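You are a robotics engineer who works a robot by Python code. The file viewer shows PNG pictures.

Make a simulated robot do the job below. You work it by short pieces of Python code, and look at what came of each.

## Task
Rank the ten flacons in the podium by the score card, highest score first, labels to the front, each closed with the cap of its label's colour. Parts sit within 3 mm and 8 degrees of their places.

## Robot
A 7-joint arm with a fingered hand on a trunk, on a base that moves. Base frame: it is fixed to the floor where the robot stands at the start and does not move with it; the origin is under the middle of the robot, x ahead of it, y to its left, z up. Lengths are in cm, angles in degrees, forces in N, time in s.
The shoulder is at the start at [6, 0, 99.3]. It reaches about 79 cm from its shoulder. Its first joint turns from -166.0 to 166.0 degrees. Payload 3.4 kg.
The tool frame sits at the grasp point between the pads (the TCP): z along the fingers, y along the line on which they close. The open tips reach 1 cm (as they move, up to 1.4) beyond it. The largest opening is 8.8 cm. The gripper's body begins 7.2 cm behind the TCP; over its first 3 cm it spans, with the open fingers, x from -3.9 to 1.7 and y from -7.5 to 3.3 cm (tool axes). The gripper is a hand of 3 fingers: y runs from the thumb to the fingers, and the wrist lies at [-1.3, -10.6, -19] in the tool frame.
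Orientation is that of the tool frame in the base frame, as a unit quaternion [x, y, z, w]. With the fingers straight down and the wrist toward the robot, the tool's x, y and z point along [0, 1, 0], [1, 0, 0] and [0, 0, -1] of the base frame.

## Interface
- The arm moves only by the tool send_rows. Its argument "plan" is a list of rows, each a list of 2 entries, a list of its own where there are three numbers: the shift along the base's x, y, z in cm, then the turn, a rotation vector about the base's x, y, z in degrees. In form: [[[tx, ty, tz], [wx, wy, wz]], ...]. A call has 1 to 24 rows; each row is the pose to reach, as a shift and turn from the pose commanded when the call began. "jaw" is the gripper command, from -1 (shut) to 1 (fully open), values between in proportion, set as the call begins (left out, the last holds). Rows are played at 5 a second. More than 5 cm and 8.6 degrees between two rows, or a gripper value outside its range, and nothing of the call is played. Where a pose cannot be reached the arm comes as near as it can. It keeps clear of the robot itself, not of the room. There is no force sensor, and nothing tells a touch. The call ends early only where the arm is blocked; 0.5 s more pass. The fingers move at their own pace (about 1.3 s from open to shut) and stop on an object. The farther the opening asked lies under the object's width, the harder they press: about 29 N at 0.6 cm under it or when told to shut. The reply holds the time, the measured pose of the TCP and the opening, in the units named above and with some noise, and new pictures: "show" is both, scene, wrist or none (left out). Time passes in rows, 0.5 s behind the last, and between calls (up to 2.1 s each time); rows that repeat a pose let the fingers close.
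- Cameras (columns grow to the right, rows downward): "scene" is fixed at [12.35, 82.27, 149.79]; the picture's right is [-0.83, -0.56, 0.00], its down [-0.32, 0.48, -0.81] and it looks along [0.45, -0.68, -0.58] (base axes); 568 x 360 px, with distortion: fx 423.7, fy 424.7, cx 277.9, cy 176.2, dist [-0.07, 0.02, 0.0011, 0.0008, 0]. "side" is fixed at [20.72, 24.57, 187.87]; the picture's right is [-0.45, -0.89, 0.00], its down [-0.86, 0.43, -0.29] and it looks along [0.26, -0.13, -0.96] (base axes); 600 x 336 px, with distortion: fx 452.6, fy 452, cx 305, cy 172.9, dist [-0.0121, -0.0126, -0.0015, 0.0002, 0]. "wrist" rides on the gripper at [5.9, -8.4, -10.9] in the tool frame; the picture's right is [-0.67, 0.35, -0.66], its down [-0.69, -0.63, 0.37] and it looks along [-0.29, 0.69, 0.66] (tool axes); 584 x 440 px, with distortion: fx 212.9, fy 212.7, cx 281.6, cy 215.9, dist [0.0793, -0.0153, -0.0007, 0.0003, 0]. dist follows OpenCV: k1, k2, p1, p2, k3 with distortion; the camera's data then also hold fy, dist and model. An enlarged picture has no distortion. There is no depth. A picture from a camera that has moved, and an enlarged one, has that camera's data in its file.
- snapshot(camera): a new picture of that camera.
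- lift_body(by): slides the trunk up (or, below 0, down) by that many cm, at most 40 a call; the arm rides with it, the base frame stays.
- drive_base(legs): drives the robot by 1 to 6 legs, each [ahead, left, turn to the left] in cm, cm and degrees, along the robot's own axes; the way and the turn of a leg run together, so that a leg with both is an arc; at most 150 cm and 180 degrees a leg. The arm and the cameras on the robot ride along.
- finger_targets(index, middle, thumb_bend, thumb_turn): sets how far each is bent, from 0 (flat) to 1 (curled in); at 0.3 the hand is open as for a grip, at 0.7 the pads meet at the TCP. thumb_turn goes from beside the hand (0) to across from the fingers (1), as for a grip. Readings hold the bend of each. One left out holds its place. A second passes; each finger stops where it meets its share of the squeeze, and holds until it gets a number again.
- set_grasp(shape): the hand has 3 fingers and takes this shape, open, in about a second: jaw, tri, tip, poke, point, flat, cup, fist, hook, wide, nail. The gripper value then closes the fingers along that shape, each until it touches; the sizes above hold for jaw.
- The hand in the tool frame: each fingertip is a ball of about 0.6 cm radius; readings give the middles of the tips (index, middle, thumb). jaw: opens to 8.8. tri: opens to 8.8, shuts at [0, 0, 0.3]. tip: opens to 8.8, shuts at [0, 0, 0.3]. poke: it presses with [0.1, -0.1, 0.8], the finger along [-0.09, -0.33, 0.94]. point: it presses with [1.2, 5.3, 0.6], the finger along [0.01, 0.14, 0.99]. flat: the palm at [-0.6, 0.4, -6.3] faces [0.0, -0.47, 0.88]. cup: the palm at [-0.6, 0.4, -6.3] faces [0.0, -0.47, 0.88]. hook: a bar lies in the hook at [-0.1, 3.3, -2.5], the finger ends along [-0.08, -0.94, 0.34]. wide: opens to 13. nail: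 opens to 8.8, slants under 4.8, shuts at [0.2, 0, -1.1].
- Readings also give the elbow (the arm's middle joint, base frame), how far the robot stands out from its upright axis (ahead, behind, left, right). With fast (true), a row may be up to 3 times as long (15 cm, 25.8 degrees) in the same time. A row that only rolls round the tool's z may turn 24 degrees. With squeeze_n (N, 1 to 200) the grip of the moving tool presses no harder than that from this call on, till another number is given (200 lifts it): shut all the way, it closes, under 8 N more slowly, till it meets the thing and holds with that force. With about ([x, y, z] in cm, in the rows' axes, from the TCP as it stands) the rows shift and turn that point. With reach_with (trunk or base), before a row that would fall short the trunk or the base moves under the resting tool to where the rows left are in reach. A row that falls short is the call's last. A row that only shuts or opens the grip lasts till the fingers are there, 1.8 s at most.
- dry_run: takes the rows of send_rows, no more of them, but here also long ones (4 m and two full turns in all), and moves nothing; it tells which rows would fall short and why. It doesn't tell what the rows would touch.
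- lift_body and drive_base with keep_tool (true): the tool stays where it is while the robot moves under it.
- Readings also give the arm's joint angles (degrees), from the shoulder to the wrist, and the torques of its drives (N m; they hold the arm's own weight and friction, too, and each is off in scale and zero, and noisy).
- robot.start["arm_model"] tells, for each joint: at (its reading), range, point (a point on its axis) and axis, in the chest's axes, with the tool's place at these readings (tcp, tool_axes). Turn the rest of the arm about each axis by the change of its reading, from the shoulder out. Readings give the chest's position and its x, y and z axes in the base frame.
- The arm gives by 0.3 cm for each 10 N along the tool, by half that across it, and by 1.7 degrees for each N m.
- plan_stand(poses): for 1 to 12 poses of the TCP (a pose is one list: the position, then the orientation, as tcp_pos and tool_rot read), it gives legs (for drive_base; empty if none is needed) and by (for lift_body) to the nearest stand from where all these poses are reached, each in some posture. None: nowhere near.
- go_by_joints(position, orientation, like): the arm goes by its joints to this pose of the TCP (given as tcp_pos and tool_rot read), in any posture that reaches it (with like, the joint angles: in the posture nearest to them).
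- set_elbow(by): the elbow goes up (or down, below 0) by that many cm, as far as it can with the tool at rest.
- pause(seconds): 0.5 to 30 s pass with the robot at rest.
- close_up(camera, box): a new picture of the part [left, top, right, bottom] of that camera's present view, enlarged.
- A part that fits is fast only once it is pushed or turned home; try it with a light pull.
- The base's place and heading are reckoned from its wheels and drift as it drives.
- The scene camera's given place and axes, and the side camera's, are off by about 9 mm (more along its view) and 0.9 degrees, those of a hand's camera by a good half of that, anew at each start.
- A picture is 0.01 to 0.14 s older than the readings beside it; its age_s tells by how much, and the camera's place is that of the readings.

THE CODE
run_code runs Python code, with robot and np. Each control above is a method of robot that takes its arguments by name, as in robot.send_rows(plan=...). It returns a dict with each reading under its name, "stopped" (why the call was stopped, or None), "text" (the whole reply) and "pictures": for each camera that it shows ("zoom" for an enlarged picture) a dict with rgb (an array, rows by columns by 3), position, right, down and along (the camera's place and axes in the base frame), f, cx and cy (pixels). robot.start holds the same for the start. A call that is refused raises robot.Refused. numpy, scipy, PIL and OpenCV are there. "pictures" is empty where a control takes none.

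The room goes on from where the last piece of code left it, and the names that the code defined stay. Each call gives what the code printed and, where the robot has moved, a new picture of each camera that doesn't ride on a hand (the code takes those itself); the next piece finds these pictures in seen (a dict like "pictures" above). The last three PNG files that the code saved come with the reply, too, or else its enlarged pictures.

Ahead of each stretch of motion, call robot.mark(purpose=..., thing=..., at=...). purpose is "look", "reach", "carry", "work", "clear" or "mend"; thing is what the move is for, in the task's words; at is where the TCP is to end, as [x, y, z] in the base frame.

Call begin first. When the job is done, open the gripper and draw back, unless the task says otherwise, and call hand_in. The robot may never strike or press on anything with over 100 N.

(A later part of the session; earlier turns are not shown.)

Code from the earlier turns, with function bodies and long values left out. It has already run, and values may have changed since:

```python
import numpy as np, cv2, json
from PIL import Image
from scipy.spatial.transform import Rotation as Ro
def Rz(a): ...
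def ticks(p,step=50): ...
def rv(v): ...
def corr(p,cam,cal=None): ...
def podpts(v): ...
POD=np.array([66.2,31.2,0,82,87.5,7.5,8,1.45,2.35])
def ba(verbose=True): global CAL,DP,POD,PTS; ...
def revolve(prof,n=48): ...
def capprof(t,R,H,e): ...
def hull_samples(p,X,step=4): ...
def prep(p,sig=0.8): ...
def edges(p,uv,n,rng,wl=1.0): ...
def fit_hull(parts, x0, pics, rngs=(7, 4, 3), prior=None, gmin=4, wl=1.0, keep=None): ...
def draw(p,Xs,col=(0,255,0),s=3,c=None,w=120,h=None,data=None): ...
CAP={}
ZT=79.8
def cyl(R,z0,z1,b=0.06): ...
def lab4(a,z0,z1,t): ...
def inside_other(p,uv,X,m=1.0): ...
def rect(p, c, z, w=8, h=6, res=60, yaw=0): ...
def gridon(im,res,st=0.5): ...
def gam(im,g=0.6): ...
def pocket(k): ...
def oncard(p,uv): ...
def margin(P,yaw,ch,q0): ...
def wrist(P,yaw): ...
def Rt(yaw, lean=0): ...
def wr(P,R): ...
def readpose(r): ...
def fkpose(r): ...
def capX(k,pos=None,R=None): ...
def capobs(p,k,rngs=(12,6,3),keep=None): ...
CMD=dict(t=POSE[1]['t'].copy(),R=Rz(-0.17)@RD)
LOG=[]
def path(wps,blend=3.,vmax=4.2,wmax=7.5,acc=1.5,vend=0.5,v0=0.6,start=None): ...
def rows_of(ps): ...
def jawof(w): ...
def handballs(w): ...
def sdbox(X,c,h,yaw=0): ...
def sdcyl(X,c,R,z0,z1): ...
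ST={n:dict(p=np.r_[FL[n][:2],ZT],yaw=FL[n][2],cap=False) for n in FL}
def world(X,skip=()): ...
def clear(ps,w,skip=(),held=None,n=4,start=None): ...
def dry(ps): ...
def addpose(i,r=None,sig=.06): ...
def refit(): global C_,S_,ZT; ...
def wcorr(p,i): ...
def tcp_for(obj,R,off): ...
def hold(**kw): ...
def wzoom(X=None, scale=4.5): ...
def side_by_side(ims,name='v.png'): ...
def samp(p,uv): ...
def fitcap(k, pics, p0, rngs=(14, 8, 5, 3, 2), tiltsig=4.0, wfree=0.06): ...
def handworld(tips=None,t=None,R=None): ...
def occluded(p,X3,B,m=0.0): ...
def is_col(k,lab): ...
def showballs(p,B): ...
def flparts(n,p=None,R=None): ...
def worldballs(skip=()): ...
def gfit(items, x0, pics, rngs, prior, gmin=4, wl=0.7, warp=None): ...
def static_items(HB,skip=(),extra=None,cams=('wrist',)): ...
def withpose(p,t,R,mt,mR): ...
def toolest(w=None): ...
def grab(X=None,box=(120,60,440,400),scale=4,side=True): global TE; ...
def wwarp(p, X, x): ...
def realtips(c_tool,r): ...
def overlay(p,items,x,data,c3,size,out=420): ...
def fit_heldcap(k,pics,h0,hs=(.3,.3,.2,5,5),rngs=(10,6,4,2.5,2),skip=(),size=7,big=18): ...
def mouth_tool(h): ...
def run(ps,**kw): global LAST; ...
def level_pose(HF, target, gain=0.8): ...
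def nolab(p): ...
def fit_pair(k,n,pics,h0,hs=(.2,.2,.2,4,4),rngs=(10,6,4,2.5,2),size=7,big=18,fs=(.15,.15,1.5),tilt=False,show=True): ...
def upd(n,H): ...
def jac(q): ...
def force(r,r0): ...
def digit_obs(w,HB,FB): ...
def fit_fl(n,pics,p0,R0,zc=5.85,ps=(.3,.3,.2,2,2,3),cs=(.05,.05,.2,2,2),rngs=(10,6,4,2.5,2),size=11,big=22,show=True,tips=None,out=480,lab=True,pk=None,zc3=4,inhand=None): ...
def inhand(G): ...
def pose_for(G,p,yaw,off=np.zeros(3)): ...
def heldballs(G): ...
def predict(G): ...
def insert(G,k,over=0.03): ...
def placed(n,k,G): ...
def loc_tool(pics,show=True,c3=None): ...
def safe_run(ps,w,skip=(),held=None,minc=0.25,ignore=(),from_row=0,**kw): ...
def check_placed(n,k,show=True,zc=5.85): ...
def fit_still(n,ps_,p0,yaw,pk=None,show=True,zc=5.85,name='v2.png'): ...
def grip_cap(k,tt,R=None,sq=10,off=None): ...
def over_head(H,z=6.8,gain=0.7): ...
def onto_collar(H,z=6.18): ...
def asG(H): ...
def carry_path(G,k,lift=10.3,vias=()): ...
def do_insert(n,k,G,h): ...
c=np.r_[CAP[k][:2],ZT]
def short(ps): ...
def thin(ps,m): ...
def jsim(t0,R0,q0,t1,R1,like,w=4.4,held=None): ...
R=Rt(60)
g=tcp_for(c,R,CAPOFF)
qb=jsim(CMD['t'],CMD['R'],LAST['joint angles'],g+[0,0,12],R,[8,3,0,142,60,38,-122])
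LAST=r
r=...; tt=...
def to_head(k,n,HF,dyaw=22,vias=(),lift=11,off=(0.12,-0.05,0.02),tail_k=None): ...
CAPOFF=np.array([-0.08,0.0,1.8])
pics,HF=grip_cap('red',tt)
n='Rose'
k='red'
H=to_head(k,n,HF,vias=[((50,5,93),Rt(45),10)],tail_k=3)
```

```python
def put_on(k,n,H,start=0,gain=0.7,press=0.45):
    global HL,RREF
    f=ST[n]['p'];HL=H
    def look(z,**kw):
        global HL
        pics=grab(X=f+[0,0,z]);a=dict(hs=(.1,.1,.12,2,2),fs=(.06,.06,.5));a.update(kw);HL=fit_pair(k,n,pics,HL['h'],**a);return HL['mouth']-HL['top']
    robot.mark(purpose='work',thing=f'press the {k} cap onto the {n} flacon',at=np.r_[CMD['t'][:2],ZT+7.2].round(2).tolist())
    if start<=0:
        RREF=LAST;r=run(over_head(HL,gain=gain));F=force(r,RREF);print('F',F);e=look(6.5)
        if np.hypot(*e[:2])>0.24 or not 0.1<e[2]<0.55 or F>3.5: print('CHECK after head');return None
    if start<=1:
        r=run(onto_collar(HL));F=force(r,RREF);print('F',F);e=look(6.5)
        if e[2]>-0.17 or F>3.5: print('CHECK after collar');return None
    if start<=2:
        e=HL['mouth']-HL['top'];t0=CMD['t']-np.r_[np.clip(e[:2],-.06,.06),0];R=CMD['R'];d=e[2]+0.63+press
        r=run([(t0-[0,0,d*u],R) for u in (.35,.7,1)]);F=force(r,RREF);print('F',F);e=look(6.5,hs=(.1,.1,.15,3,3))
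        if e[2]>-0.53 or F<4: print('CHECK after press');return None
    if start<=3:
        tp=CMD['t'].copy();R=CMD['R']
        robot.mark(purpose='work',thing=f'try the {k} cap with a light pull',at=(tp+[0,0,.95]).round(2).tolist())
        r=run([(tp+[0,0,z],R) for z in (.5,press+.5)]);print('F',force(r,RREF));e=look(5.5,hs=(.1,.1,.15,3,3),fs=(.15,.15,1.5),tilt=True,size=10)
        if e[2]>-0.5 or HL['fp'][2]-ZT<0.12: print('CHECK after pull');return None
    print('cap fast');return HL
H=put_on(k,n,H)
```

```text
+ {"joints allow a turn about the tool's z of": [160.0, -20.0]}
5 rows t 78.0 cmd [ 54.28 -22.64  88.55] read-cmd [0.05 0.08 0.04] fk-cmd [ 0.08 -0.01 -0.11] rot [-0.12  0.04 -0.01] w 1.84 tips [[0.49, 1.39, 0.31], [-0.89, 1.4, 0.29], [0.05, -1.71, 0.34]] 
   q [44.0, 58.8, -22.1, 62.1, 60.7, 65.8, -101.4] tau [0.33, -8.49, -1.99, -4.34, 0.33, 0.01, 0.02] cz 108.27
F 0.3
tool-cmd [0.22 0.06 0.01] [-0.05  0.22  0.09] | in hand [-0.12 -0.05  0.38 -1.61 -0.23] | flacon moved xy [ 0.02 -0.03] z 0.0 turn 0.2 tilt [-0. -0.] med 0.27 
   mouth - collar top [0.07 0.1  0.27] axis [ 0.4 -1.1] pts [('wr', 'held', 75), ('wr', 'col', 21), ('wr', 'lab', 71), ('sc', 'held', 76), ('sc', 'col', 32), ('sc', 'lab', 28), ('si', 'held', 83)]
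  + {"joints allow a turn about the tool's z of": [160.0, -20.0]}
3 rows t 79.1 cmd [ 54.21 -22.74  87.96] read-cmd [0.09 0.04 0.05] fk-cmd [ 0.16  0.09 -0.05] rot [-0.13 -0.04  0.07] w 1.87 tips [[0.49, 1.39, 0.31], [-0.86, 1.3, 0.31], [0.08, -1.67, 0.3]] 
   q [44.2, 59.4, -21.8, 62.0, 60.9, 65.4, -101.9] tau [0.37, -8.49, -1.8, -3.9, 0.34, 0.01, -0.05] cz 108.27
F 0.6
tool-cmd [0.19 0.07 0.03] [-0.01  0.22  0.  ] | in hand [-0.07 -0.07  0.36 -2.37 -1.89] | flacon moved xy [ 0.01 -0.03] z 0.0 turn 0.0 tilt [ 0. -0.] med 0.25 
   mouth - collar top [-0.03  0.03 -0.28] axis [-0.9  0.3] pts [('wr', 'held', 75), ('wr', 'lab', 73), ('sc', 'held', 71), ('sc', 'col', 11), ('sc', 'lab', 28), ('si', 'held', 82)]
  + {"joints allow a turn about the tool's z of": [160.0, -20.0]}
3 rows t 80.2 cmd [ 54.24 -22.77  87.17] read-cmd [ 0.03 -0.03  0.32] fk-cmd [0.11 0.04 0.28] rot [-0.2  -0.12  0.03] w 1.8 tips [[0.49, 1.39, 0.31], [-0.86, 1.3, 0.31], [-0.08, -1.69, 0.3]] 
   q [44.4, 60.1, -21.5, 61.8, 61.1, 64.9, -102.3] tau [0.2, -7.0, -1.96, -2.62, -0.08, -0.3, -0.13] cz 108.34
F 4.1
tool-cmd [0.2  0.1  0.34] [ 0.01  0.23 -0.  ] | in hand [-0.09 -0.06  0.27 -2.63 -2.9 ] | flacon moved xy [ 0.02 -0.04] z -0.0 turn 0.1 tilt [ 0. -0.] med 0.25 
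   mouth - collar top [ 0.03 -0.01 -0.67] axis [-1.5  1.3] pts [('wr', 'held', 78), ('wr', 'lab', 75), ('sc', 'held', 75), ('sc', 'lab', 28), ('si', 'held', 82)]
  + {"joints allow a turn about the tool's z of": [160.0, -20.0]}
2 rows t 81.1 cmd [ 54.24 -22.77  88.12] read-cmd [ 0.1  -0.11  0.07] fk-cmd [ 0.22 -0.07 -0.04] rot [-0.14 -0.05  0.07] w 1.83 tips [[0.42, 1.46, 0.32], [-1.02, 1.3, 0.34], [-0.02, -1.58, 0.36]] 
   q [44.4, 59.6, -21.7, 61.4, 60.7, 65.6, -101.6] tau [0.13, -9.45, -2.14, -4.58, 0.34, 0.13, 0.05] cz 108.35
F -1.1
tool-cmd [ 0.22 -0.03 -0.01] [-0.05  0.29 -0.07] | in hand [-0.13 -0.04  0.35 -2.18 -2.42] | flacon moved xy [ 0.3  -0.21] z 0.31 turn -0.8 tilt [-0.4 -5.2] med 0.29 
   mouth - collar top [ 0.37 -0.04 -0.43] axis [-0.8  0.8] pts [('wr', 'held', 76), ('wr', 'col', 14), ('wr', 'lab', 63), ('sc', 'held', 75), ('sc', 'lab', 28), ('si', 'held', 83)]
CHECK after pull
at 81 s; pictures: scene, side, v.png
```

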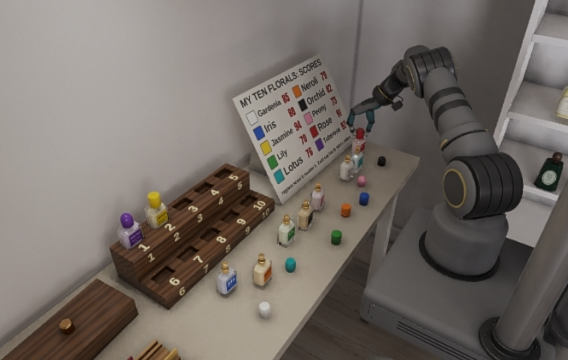

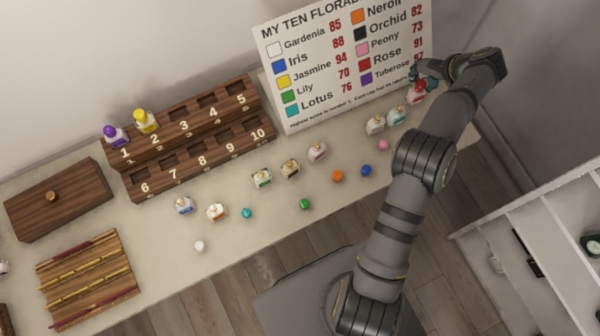

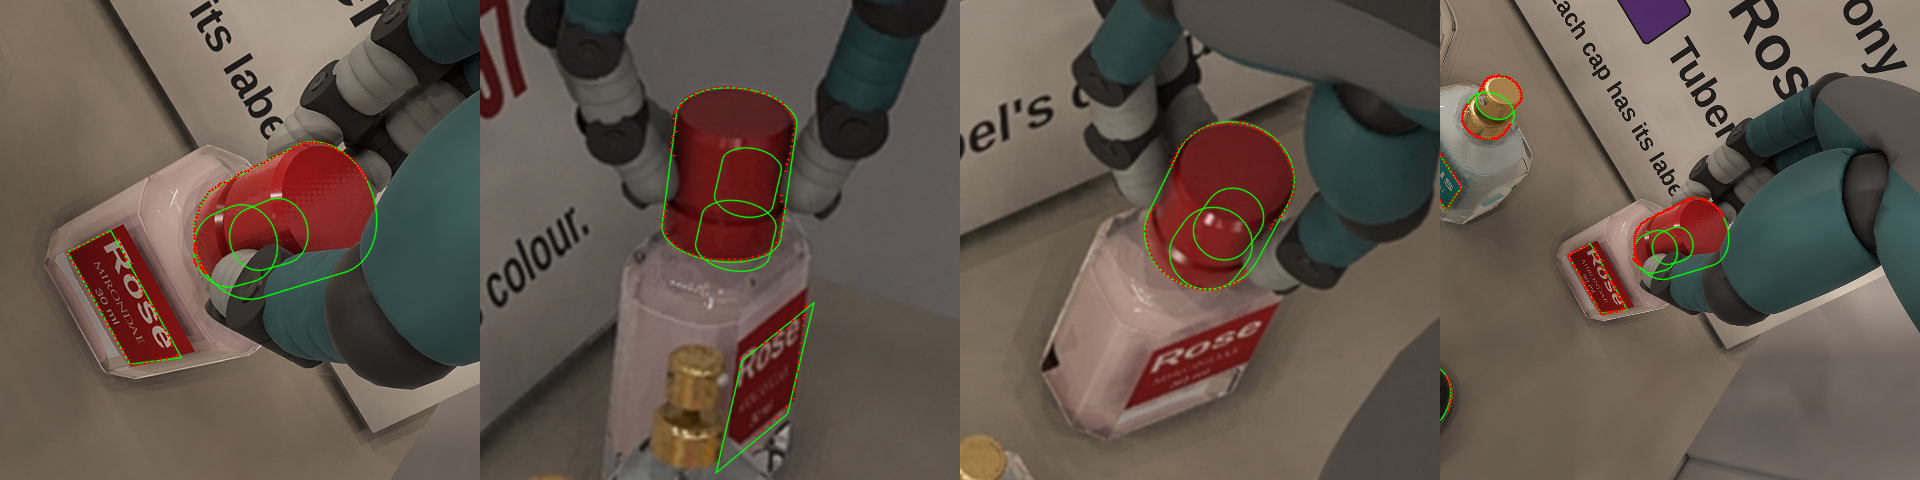

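```python
def hang_fit(k,n,H,pics=None,**kw):
    f=ST[n]['p']
    pics=pics or grab(X=f+[0,0,5])
    t,R=TE;mouth=t+R@mouth_tool(H['h']);p0=mouth-[0,0,5.85]
    return fit_fl(n,pics,p0,Rz(ST[n]['yaw']),zc=5.85,ps=(.2,.2,.2,2,2,2),cs=(.04,.04,.15,1.5,1.5),size=12,tips=realtips(H['h'],1.21),**kw)
H=HL;G0=hang_fit(k,n,H);print('lifted',G0['p'][2]-ZT)
```

```text
tool-cmd [ 0.22 -0.03  0.  ] [-0.    0.21  0.03] | flacon [ 54.4  -22.92  80.62] yaw -4.3 lean [ 0.4 -0.3] sd [0.01 0.01 0.03 0.31 0.15 0.21] in hand [-0.2   0.02  3.5 ] 
   cap off [ 0.04 -0.01] mouth z 5.83 tilt [-1.  -1.4] med 0.18 pts [('wr', 'cap', 75), ('wr', 'lab', 113), ('sc', 'cap', 72), ('sc', 'lab', 48), ('si', 'cap', 83), ('si', 'lab', 78)] static 146 digits []
lifted 0.5116160778523238
at 81 s; pictures: v.png
```

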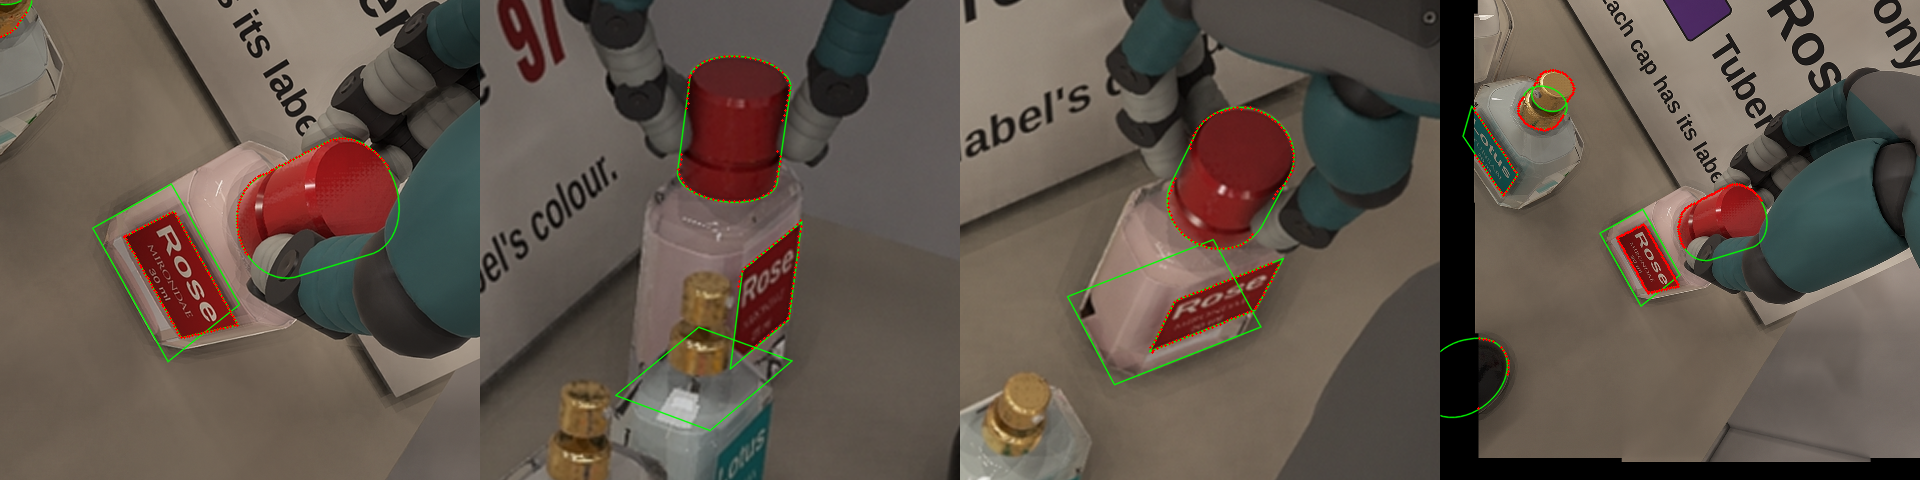

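```python
def carry(n,kk,G0,h,vias=(),lift=10.0):
    ST[n]['cap']=True
    g,Rp=pose_for(G0,pocket(kk)+[0,0,.55],POD[2])
    top=max(CMD['t'][2]+lift,g[2]+1.6) if kk<=5 else CMD['t'][2]+lift
    vs=[(np.r_[v[:2],top+.3],Ro.from_matrix([CMD['R'],Rp]).mean().as_matrix(),v[2]) for v in vias]
    ps,g=carry_path(G0,kk,lift,vs)
    robot.mark(purpose='carry',thing=f'{n} flacon to place {kk}',at=(g-[0,0,1.9]).round(2).tolist())
    safe_run(ps,2.4,[n],held=heldballs(G0),from_row=1,ignore=('table',),minc=.3)
    pics=grab(X=pocket(kk)+[0,0,4.5],box=(100,60,440,420))
    return fit_fl(n,pics,*predict(G0),zc=5.86,cs=(.03,.03,.1,1,1),pk=kk,zc3=4,size=12,tips=realtips(h,1.21))
G=carry(n,3,G0,H['h'],vias=[(56.5,11,12)])
```

```text
22 every row is in reach [(0.6, 'podup', 20, 84), (1.9, 'table', 0, 93), (2.43, 'wall', 20, 15), (3.0, 'Lotus', 0, 90), (3.22, 'Jasmine', 20, 99)]
  + {"joints allow a turn about the tool's z of": [80.0, -50.0]}
22 rows t 86.7 cmd [73.78 32.16 97.13] read-cmd [-0.1  -0.11 -0.18] fk-cmd [-0.21 -0.16 -0.26] rot [ 0.2   0.21 -0.15] w 1.73 tips [[0.48, 1.5, 0.37], [-0.89, 1.42, 0.34], [-0.02, -1.58, 0.36]] 
   q [-22.3, 43.0, -16.1, 71.5, 31.0, 34.3, -29.0] tau [0.44, -8.75, -1.46, -4.86, 0.2, -0.47, -0.04] cz 108.28
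tool-cmd [-0.06 -0.   -0.25] [ 0.1  -0.18  0.05] | flacon [73.52 32.22 89.43] yaw 0.4 lean [ 1.6 -1.5] sd [0.01 0.01 0.02 0.23 0.15 0.2 ] in hand [-0.09 -0.04  3.46] 
   cap off [0.05 0.  ] mouth z 5.83 tilt [-0.2 -1.4] med 0.19 pts [('wr', 'cap', 79), ('wr', 'lab', 115), ('sc', 'cap', 83), ('sc', 'lab', 103), ('si', 'cap', 9), ('si', 'lab', 95)] static 65 digits [(2, [-0.1, 0.1]), (3, [0.1, -0.1]), (4, [-0.2, -0.3])]
   base - pocket top [-0.38  0.19  0.4 ]
at 87 s; pictures: scene, side, v.png
```

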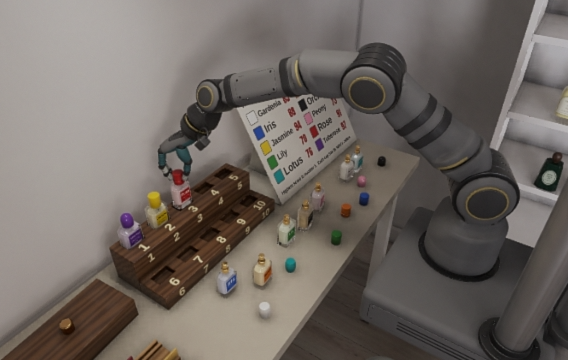

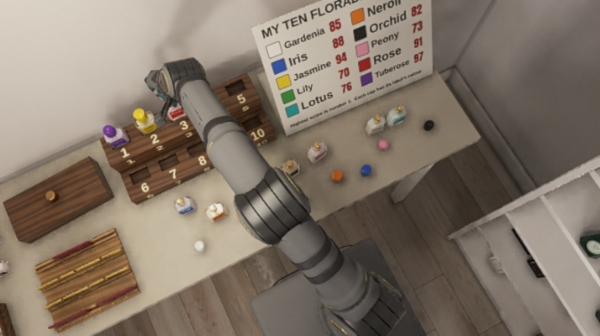

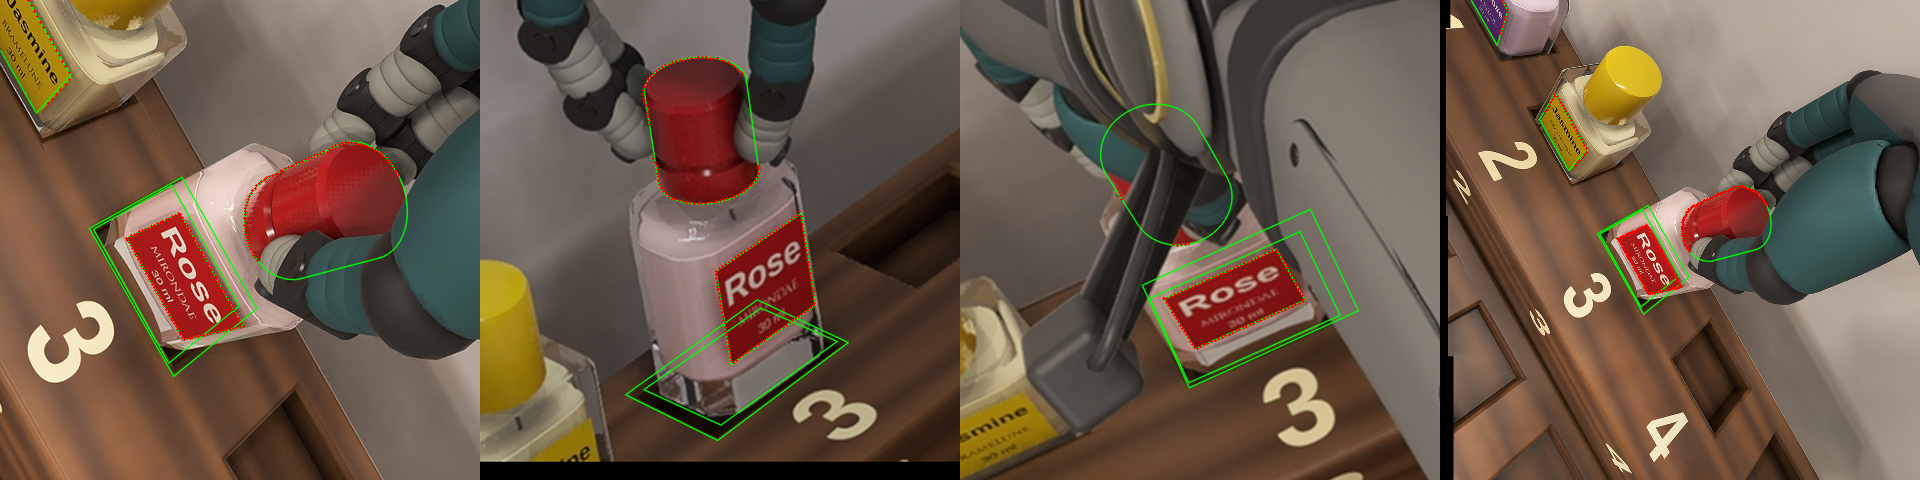

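```python
def remeasure(n,kk,G,h,z=4.5):
    pics=grab(X=pocket(kk)+[0,0,z],box=(100,60,440,420))
    return fit_fl(n,pics,*predict(G),zc=5.86,cs=(.03,.03,.1,1,1),pk=kk,zc3=4,size=12,tips=realtips(h,1.21))
def align(n,kk,G,h,z=0.3):
    a,Ra=pose_for(G,pocket(kk)+[0,0,z],POD[2],G['t']-CMD['t']);Ra=(G['Rt']@CMD['R'].T).T@Ra
    run([((a+CMD['t'])/2,Ro.from_matrix([Ra,CMD['R']]).mean().as_matrix()),(a,Ra)])
    return remeasure(n,kk,G,h)
G=remeasure(n,3,G,H['h'])
G=align(n,3,G,H['h'])
```

```text
tool-cmd [-0.06 -0.   -0.25] [ 0.1  -0.18  0.05] | flacon [73.52 32.22 89.43] yaw 0.4 lean [ 1.6 -1.5] sd [0.01 0.01 0.02 0.24 0.15 0.2 ] in hand [-0.09 -0.04  3.46] 
   cap off [0.05 0.  ] mouth z 5.83 tilt [-0.2 -1.5] med 0.19 pts [('wr', 'cap', 79), ('wr', 'lab', 115), ('sc', 'cap', 83), ('sc', 'lab', 103), ('si', 'cap', 9), ('si', 'lab', 95)] static 65 digits [(2, [-0.1, 0.1]), (3, [0.1, -0.1]), (4, [-0.2, -0.3])]
   base - pocket top [-0.38  0.19  0.4 ]
  + {"joints allow a turn about the tool's z of": [80.0, -50.0]}
2 rows t 87.4 cmd [73.96 32.17 97.03] read-cmd [-0.08  0.07  0.13] fk-cmd [-0.19 -0.01  0.02] rot [0.2  0.11 0.21] w 1.72 tips [[0.48, 1.5, 0.37], [-0.89, 1.42, 0.34], [-0.02, -1.58, 0.36]] 
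   q [-23.9, 42.6, -17.2, 72.3, 29.7, 32.4, -28.3] tau [0.05, -8.77, -2.26, -4.84, 0.07, -0.48, 0.04] cz 108.28
tool-cmd [-0.02  0.08  0.  ] [ 0.07 -0.1  -0.02] | flacon [73.91 32.15 89.58] yaw 0.3 lean [ 0.2 -0.4] sd [0.01 0.01 0.02 0.25 0.15 0.2 ] in hand [-0.06 -0.04  3.45] 
   cap off [0.04 0.  ] mouth z 5.84 tilt [-0.5 -2. ] med 0.18 pts [('wr', 'cap', 77), ('wr', 'lab', 116), ('sc', 'cap', 82), ('sc', 'lab', 103), ('si', 'lab', 65)] static 67 digits [(2, [-0.2, 0.0]), (3, [0.3, 0.0]), (4, [-0.2, -0.3])]
   base - pocket top [0.01 0.13 0.55]
at 87 s; pictures: scene, side, v.png
```

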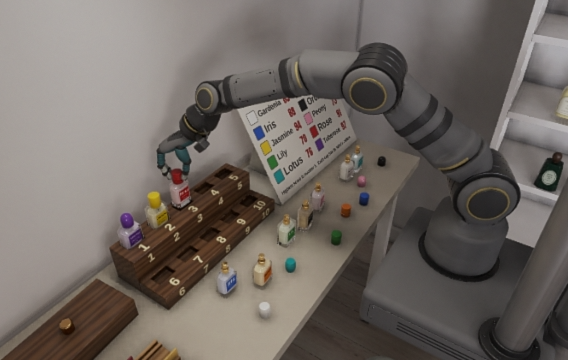

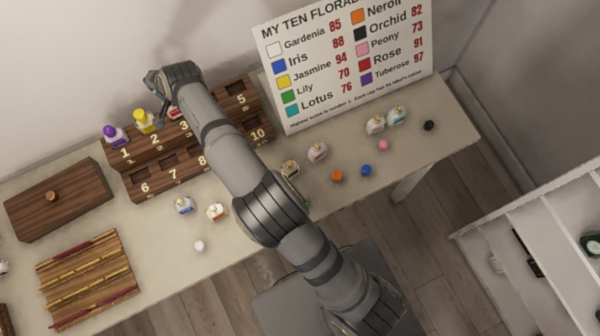

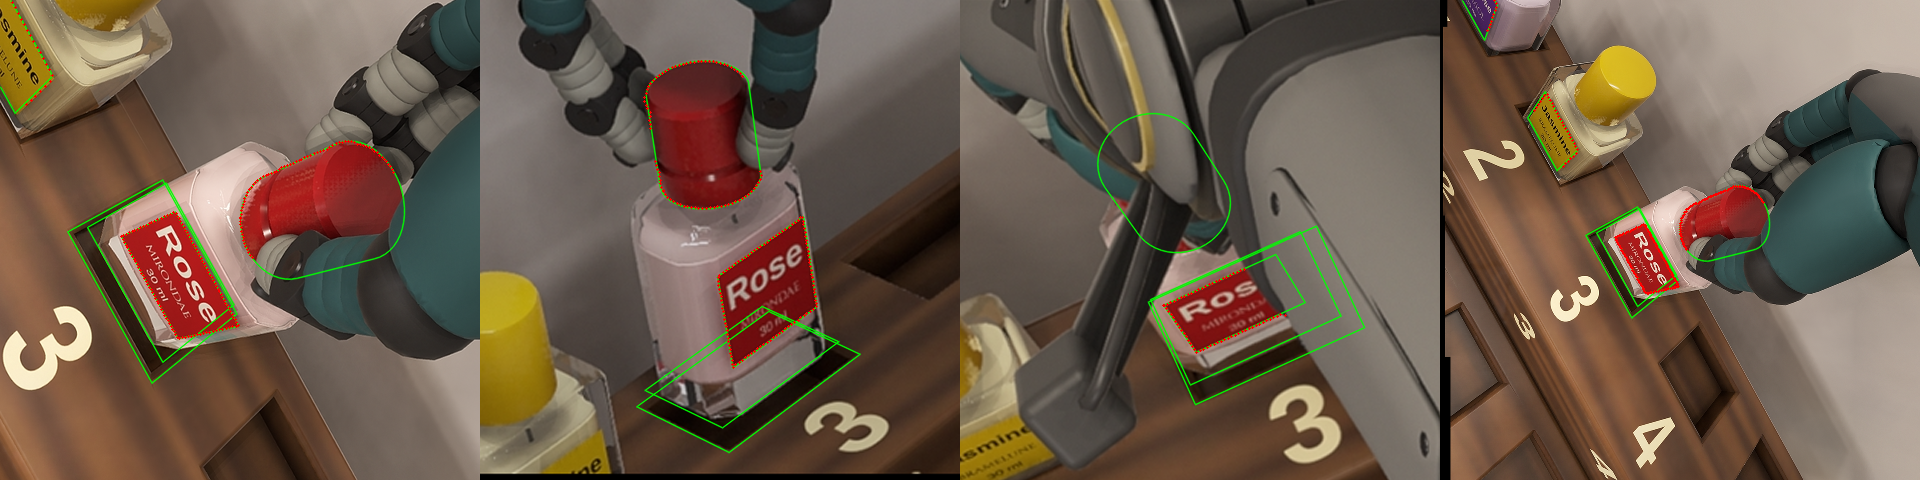

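```python
def seated(G,kk):
    e=G['p']-pocket(kk);return abs(e[2]+1.32)<0.13 and np.hypot(*e[:2])<0.22
def next_cap(n,kk,G,k,yaw,vias=(),prev=None):
    placed(n,kk,G)
    c=np.r_[CAP[k][:2],ZT];R=Rt(yaw);g=tcp_for(c,R,CAPOFF)-[.1,0,0]
    ps=path([(CMD['t']+[0,0,5.5],CMD['R'],3)]+list(vias)+[(g+[0,0,12],R,6),(g+[0,0,3],R)],vmax=4.8,acc=2)
    s=short(thin(ps,min(len(ps),22))+[(g,R)]);cl=clear(ps+[(g,R)],4.4,[k]);print('chain',s,cl)
    if s!='ok' or cl[0][0]<0.2: raise RuntimeError('chain')
    robot.mark(purpose='clear',thing=f'{n} flacon',at=(CMD['t']+[0,0,5.5]).round(2).tolist())
    hold(jaw=jawof(4.4))
    robot.mark(purpose='reach',thing=f'{k} cap',at=g.round(2).tolist())
    safe_run(ps,4.4,minc=.2)
    pics=grab(X=c+[0,0,2]);tt,RR=loc_tool(pics,show=False)
    check_placed(n,kk);return tt
G2=do_insert(n,3,G,H['h'])
if seated(G2,3):
    tt=next_cap(n,3,G2,'blue',30,vias=[((56,12,97),Rt(28),10)])
```

```text
+ {"joints allow a turn about the tool's z of": [80.0, -50.0]}
5 rows t 88.6 cmd [73.92 32.09 95.12] read-cmd [-0.02 -0.11  0.04] fk-cmd [-0.05 -0.15  0.08] rot [ 0.09 -0.07 -0.04] w 1.72 tips [[0.48, 1.5, 0.37], [-0.89, 1.42, 0.34], [-0.02, -1.58, 0.36]] 
   q [-23.7, 44.0, -16.6, 73.5, 29.9, 29.4, -28.7] tau [0.29, -7.57, -1.75, -4.63, 0.05, -0.32, 0.04] cz 108.28
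F 1.6
tool-cmd [0.08 0.04 0.04] [ 0.01 -0.12  0.  ] | flacon [73.96 31.97 87.75] yaw -0.2 lean [0.3 0.2] sd [0.01 0.01 0.02 0.25 0.18 0.21] in hand [-0.05 -0.07  3.42] 
   cap off [0.04 0.  ] mouth z 5.85 tilt [-0.4 -2.4] med 0.21 pts [('wr', 'cap', 79), ('wr', 'lab', 116), ('sc', 'cap', 81), ('sc', 'lab', 101), ('si', 'lab', 55)] static 76 digits [(2, [-0.2, 0.2]), (3, [0.3, 0.1]), (4, [-0.3, -0.2])]
   base - pocket top [ 0.06 -0.05 -1.28]
chain ok [(0.75, 'table', 14, 11), (0.85, 'Rose', 0, 38), (1.89, 'wall', 0, 15), (2.82, 'orange', 14, 6)]
  + {"joints allow a turn about the tool's z of": [80.0, -50.0]}
1 rows t 90.0 cmd [73.92 32.09 95.12] read-cmd [-0.02 -0.09 -0.03] fk-cmd [-0.1  -0.11 -0.04] rot [ 0.14 -0.05 -0.03] w 4.27 tips [[0.56, 2.77, 0.34], [-0.9, 2.81, 0.27], [0.1, -2.89, 0.35]] 
   q [-23.7, 44.0, -16.5, 73.7, 30.0, 29.2, -28.8] tau [0.18, -8.14, -1.82, -4.63, 0.08, -0.37, 0.0] cz 108.28
14 every row is in reach [(0.85, 'Rose', 0, 38), (1.47, 'blue', 13, 11), (1.89, 'wall', 0, 15), (3.45, 'orange', 13, 11), (3.75, 'table', 13, 11)]
  + {"joints allow a turn about the tool's z of": [50.0, -170.0]}
14 rows t 93.8 cmd [42.81 -2.2  84.91] read-cmd [-0.09 -0.06 -0.03] fk-cmd [0.09 0.04 0.03] rot [ 0.1  -0.02  0.03] w 4.29 tips [[0.56, 2.77, 0.34], [-0.9, 2.81, 0.27], [0.1, -2.89, 0.35]] 
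   q [31.8, 27.5, -22.7, 128.9, 73.2, 49.7, -144.0] tau [-0.2, -5.08, -0.91, -2.24, 0.2, 0.18, -0.05] cz 108.39
tool-cmd [0.09 0.04 0.07] corr [0.09 0.06 0.02 0.07 0.43 0.03] med 0.26 n 487
Rose base - pocket [ 0.05 -0.05 -1.31] yaw -0.1 lean [-0.  -0.6] cap off [ 0.05 -0.02] mouth 5.82 tilt [-0.3 -0.8] med 0.31 [('sc', 'cap', 113), ('sc', 'lab', 101), ('si', 'cap', 107), ('si', 'lab', 91)]
at 94 s; pictures: scene, side, v.png, v2.png
```

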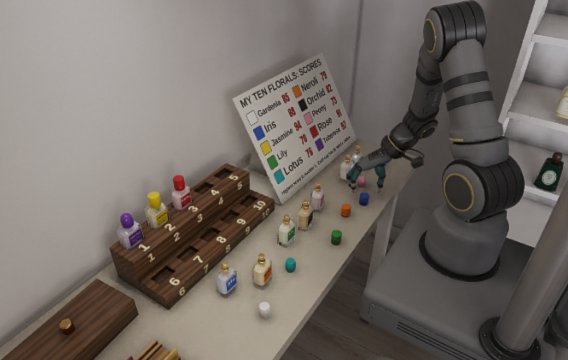

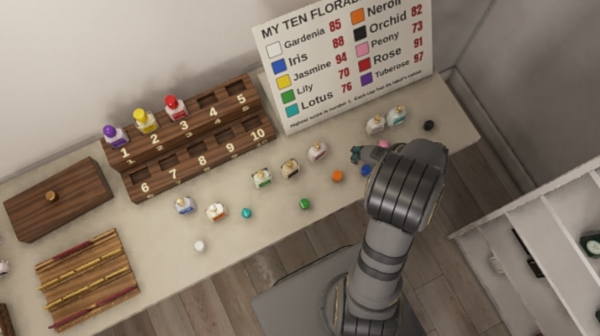

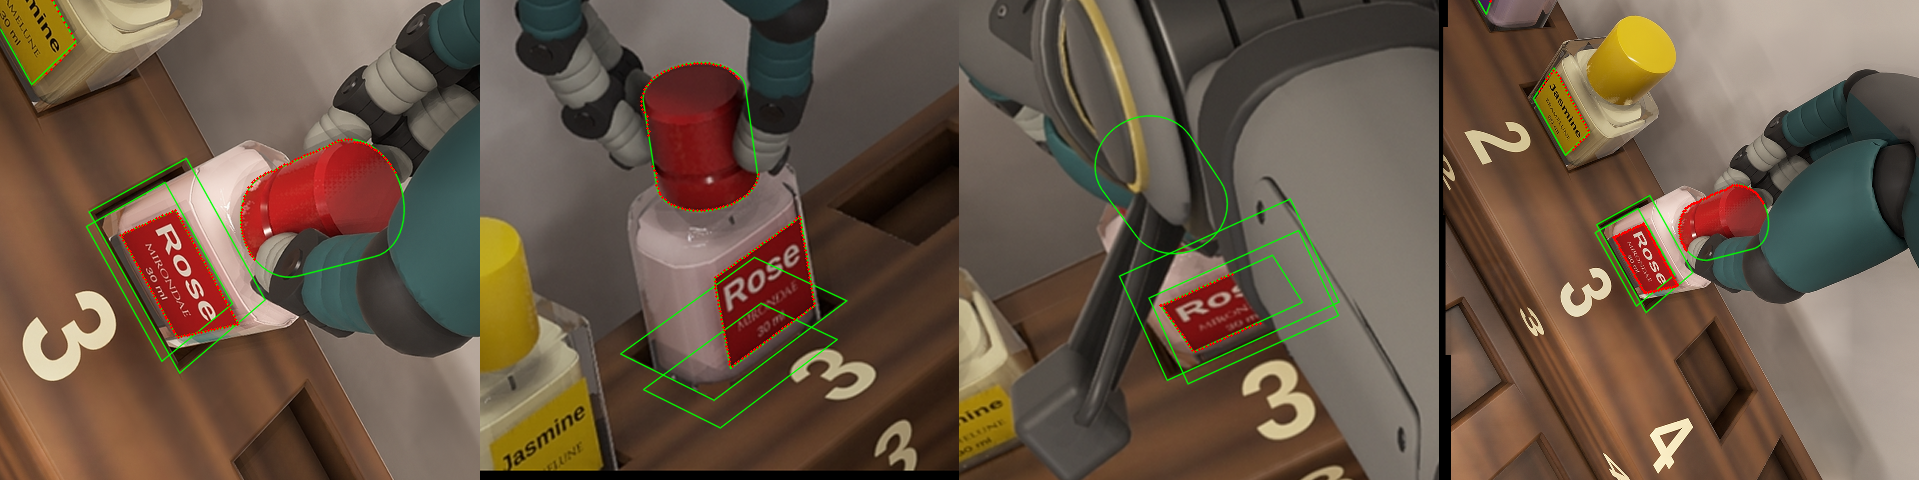

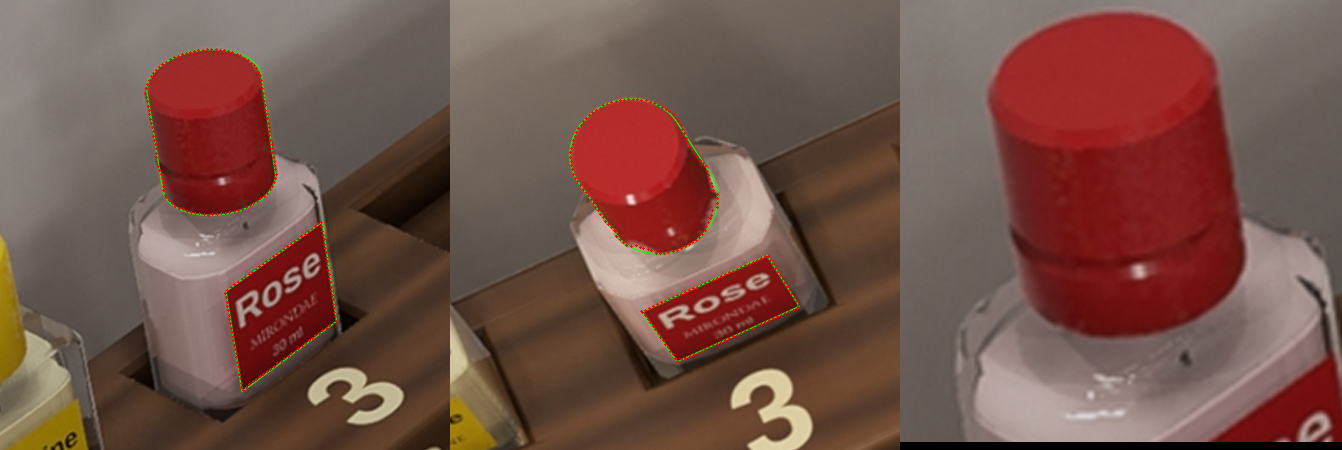

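```python
def put_on(k,n,H,start=0,gain=0.7,press=0.55):
    global HL,RREF,GH
    f=ST[n]['p'];HL=H
    def look(z,**kw):
        global HL
        pics=grab(X=f+[0,0,z]);a=dict(hs=(.1,.1,.12,2,2),fs=(.06,.06,.5));a.update(kw);HL=fit_pair(k,n,pics,HL['h'],**a);return HL['mouth']-HL['top']
    robot.mark(purpose='work',thing=f'press the {k} cap onto the {n} flacon',at=np.r_[CMD['t'][:2],ZT+7.2].round(2).tolist())
    if start<=0:
        RREF=LAST;r=run(over_head(HL,gain=gain));F=force(r,RREF);print('F',F);e=look(6.5)
        if np.hypot(*e[:2])>0.24 or not 0.05<e[2]<0.6 or F>3.5: print('CHECK after head');return None
    if start<=1:
        r=run(onto_collar(HL));F=force(r,RREF);print('F',F);e=look(6.5)
        if e[2]>-0.15 or F>3.5: print('CHECK after collar');return None
    if start<=2:
        e=HL['mouth']-HL['top'];t0=CMD['t']-np.r_[np.clip(e[:2],-.06,.06),0];R=CMD['R'];d=e[2]+0.63+press
        r=run([(t0-[0,0,d*u],R) for u in (.35,.7,1)]);F=force(r,RREF);print('F',F);e=look(6.5,hs=(.1,.1,.15,3,3))
        if e[2]>-0.53 or F<3.5: print('CHECK after press');return None
        Image.open('v.png').resize((1280,320)).save('v1.png')
    if start<=3:
        tp=CMD['t'].copy();R=CMD['R']
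        robot.mark(purpose='work',thing=f'try the {k} cap with a light pull',at=(tp+[0,0,press+.5]).round(2).tolist())
        r=run([(tp+[0,0,z],R) for z in (.55,press+.5)]);print('F',force(r,RREF));GH=hang_fit(k,n,HL,lab=n!='Gardenia')
        if not 5.7<GH['zc']<5.98 or GH['p'][2]-ZT<0.2: print('CHECK after pull');return None
    print('cap fast, flacon lifted by',round(GH['p'][2]-ZT,2));return GH
def run(ps,**kw):
    global LAST
    assert len(ps)<=24,len(ps)
    r=robot.send_rows(plan=rows_of(ps),**kw);LAST=r
    CMD['t'],CMD['R']=ps[-1][0].copy(),ps[-1][1].copy()
    t,R=readpose(r);tf,Rf=fkpose(r)
    LOG.append(dict(cmd=CMD['t'].copy(),R=CMD['R'].copy(),t=t,Rr=R,tf=tf,Rf=Rf,r={k:v for k,v in r.items() if k!='pictures'}))
    known={'stopped','text','time_s','tcp_pos','tool_rot','width','shape','bend','fingertips','joint angles','joint torques','elbow','trunk travel left (down, up)','robot x, y, heading','stands out','chest position','chest axes','pictures',"joints allow a turn about the tool's z of"}
    if r['stopped']: print('!!!',r['text'])
    elif set(r)-known: print('  +',{k:r[k] for k in set(r)-known})
    print('>',len(ps),'rows t',r['time_s'],CMD['t'].round(1),'off',((t+tf)/2-CMD['t']).round(2),'w',r['width'],'q',np.round(r['joint angles']).astype(int).tolist())
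    return r
n='Iris';k='blue';CAPOFF=np.array([-0.08,0.0,1.72])
pics,HF=grip_cap(k,tt);Image.open('v.png').save('v1.png');HF['h'][3:]*=0.5
if abs(HF['h'][0]+.12)<.2: H=to_head(k,n,HF,dyaw=45,vias=[((52,16,93),Rt(40),10)],tail_k=4)
```

```text
4 every row is in reach [(0.6, 'table', 3, 11), (2.83, 'orange', 3, 6), (5.71, 'Peony', 2, 15), (6.05, 'pink', 1, 23), (6.84, 'Gardenia', 3, 14)]
> 4 rows t 95.2 [42.8 -2.2 81.8] off [ 0.16  0.14 -0.03] w 4.29 q [34, 34, -20, 127, 79, 49, -150]
> 1 rows t 96.8 [42.8 -2.2 81.8] off [ 0.15  0.16 -0.04] w 1.84 q [34, 34, -20, 127, 79, 49, -151]
tool corr [ 0.04 -0.05 -0.04  0.15  0.28  0.02] tool-cmd [ 0.16  0.1  -0.05] | in hand [-0.08  0.1   0.26 -0.13  1.57] sd [0.02 0.02 0.01 0.97 1.28] med 0.32 
   mouth [43.08 -2.11 80.15] axis [ 0.9 -1.6] pts [('wrist', 'held', 36), ('wrist', 'orange', 65), ('wrist', 'pink', 62), ('wrist', 'Orchid', 42), ('wrist', 'Peony', 37), ('wrist', 'Peony', 34), ('wrist', 'Peony', 59), ('wrist', 'Lotus', 39), ('scene', 'held', 64), ('side', 'held', 9)]
chain ok [(2.55, 'wall', 0, 15), (2.82, 'Rose', 1, 11), (5.05, 'podup', 1, 11)]
14 every row is in reach [(0.34, 'Iris', 11, 84), (3.17, 'Lily', 6, 84), (3.22, 'Orchid', 4, 84), (4.03, 'Neroli', 9, 84), (4.29, 'Peony', 3, 23)]
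> 14 rows t 100.4 [54.3 40.2 90. ] off [-0.07  0.19  0.07] w 1.68 q [-17, 23, 11, 119, 63, 6, -78]
tool-cmd [-0.02  0.27  0.04] [-0.03  0.12  0.07] | in hand [-0.16  0.02  0.29 -0.48 -2.64] | flacon moved xy [0.03 0.01] z -0.0 turn 0.1 tilt [-0.  -0.4] med 0.21 
   mouth - collar top [-0.06  0.14  1.9 ] axis [-2.2  1.8] pts [('wr', 'held', 66), ('wr', 'col', 55), ('wr', 'lab', 68), ('sc', 'held', 100), ('sc', 'col', 59), ('sc', 'lab', 63)]
at 100 s; pictures: scene, side, v1.png, v.png
```

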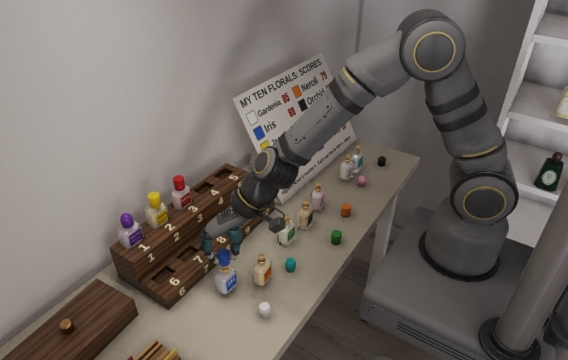

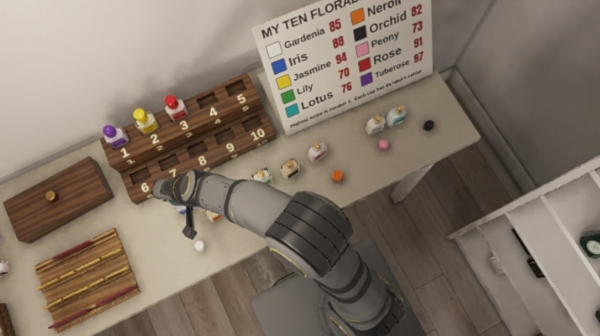

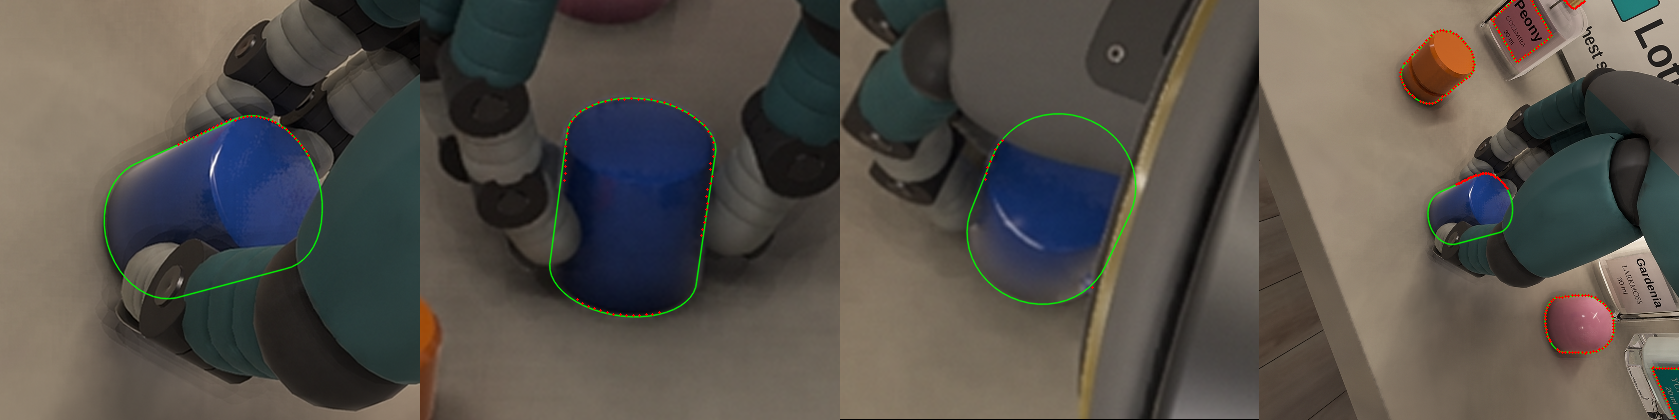

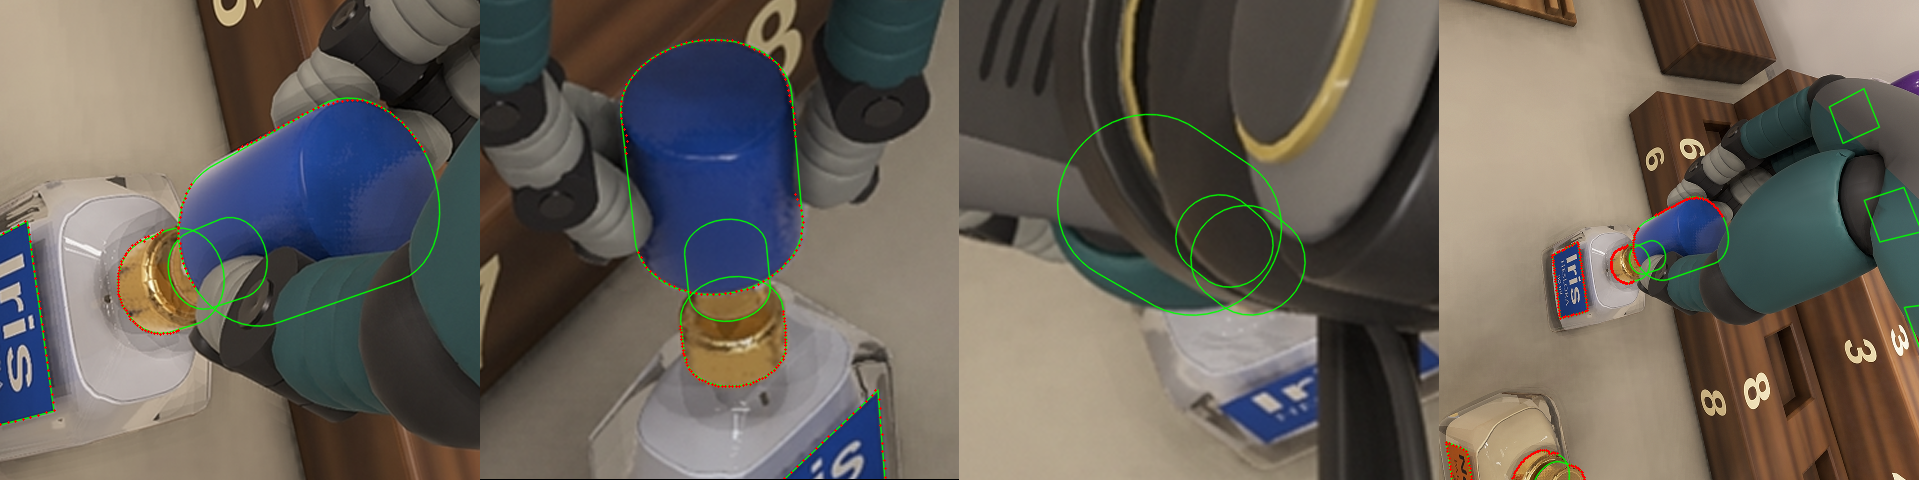

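```python
G0=put_on(k,n,H,gain=0.5)
```

```text
> 5 rows t 102.0 [54.4 40.  88.4] off [0.11 0.04 0.04] w 1.68 q [-12, 26, 15, 119, 74, 6, -90]
F -0.0
tool-cmd [0.02 0.14 0.08] [0.   0.13 0.07] | in hand [-0.17  0.04  0.29  0.08 -2.89] | flacon moved xy [0.03 0.01] z -0.0 turn 0.1 tilt [-0.  -0.4] med 0.19 
   mouth - collar top [ 0.05 -0.14  0.33] axis [-0.7  1.4] pts [('wr', 'held', 70), ('wr', 'col', 30), ('wr', 'lab', 72), ('sc', 'held', 98), ('sc', 'col', 41), ('sc', 'lab', 71)]
> 3 rows t 103.2 [54.4 40.2 87.8] off [ 0.08  0.04 -0.05] w 1.56 q [-8, 28, 20, 118, 77, 4, -96]
F -0.1
tool-cmd [0.07 0.12 0.02] [ 0.03  0.13 -0.08] | in hand [-0.16  0.03  0.32 -0.7  -3.68] | flacon moved xy [ 0.01 -0.  ] z -0.0 turn 0.0 tilt [-0. -0.] med 0.19 
   mouth - collar top [ 0.02 -0.   -0.4 ] axis [-1.7  1.5] pts [('wr', 'held', 71), ('wr', 'lab', 75), ('sc', 'held', 98), ('sc', 'lab', 71)]
> 3 rows t 104.4 [54.3 40.2 87. ] off [0.08 0.11 0.29] w 1.7 q [2, 31, 31, 118, 77, -1, -99]
F 7.4
tool-cmd [0.03 0.14 0.32] [-0.    0.24  0.  ] | in hand [-0.19  0.05  0.14 -1.04 -3.16] | flacon moved xy [0.   0.01] z -0.0 turn -0.0 tilt [-0. -0.] med 0.21 
   mouth - collar top [ 0.02  0.02 -0.71] axis [-1.8  0.7] pts [('wr', 'held', 69), ('wr', 'lab', 77), ('sc', 'held', 99), ('sc', 'lab', 71)]
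> 2 rows t 105.9 [54.3 40.2 88.1] off [ 0.2  0.1 -0.1] w 1.77 q [-10, 27, 18, 118, 75, 5, -92]
F -1.3
tool-cmd [ 0.18  0.14 -0.05] [-0.08  0.12 -0.1 ] | flacon [54.49 40.37 80.64] yaw -2.2 lean [ 0.8 -1.2] sd [0.01 0.01 0.02 0.28 0.13 0.19] in hand [-0.13  0.03  3.39] 
   cap off [ 0.03 -0.01] mouth z 5.83 tilt [-0.7 -1.2] med 0.18 pts [('wr', 'cap', 67), ('wr', 'lab', 115), ('sc', 'cap', 95), ('sc', 'lab', 109), ('si', 'lab', 50)] static 86 digits []
cap fast, flacon lifted by 0.53
at 106 s; pictures: scene, side, v1.png, v.png
```

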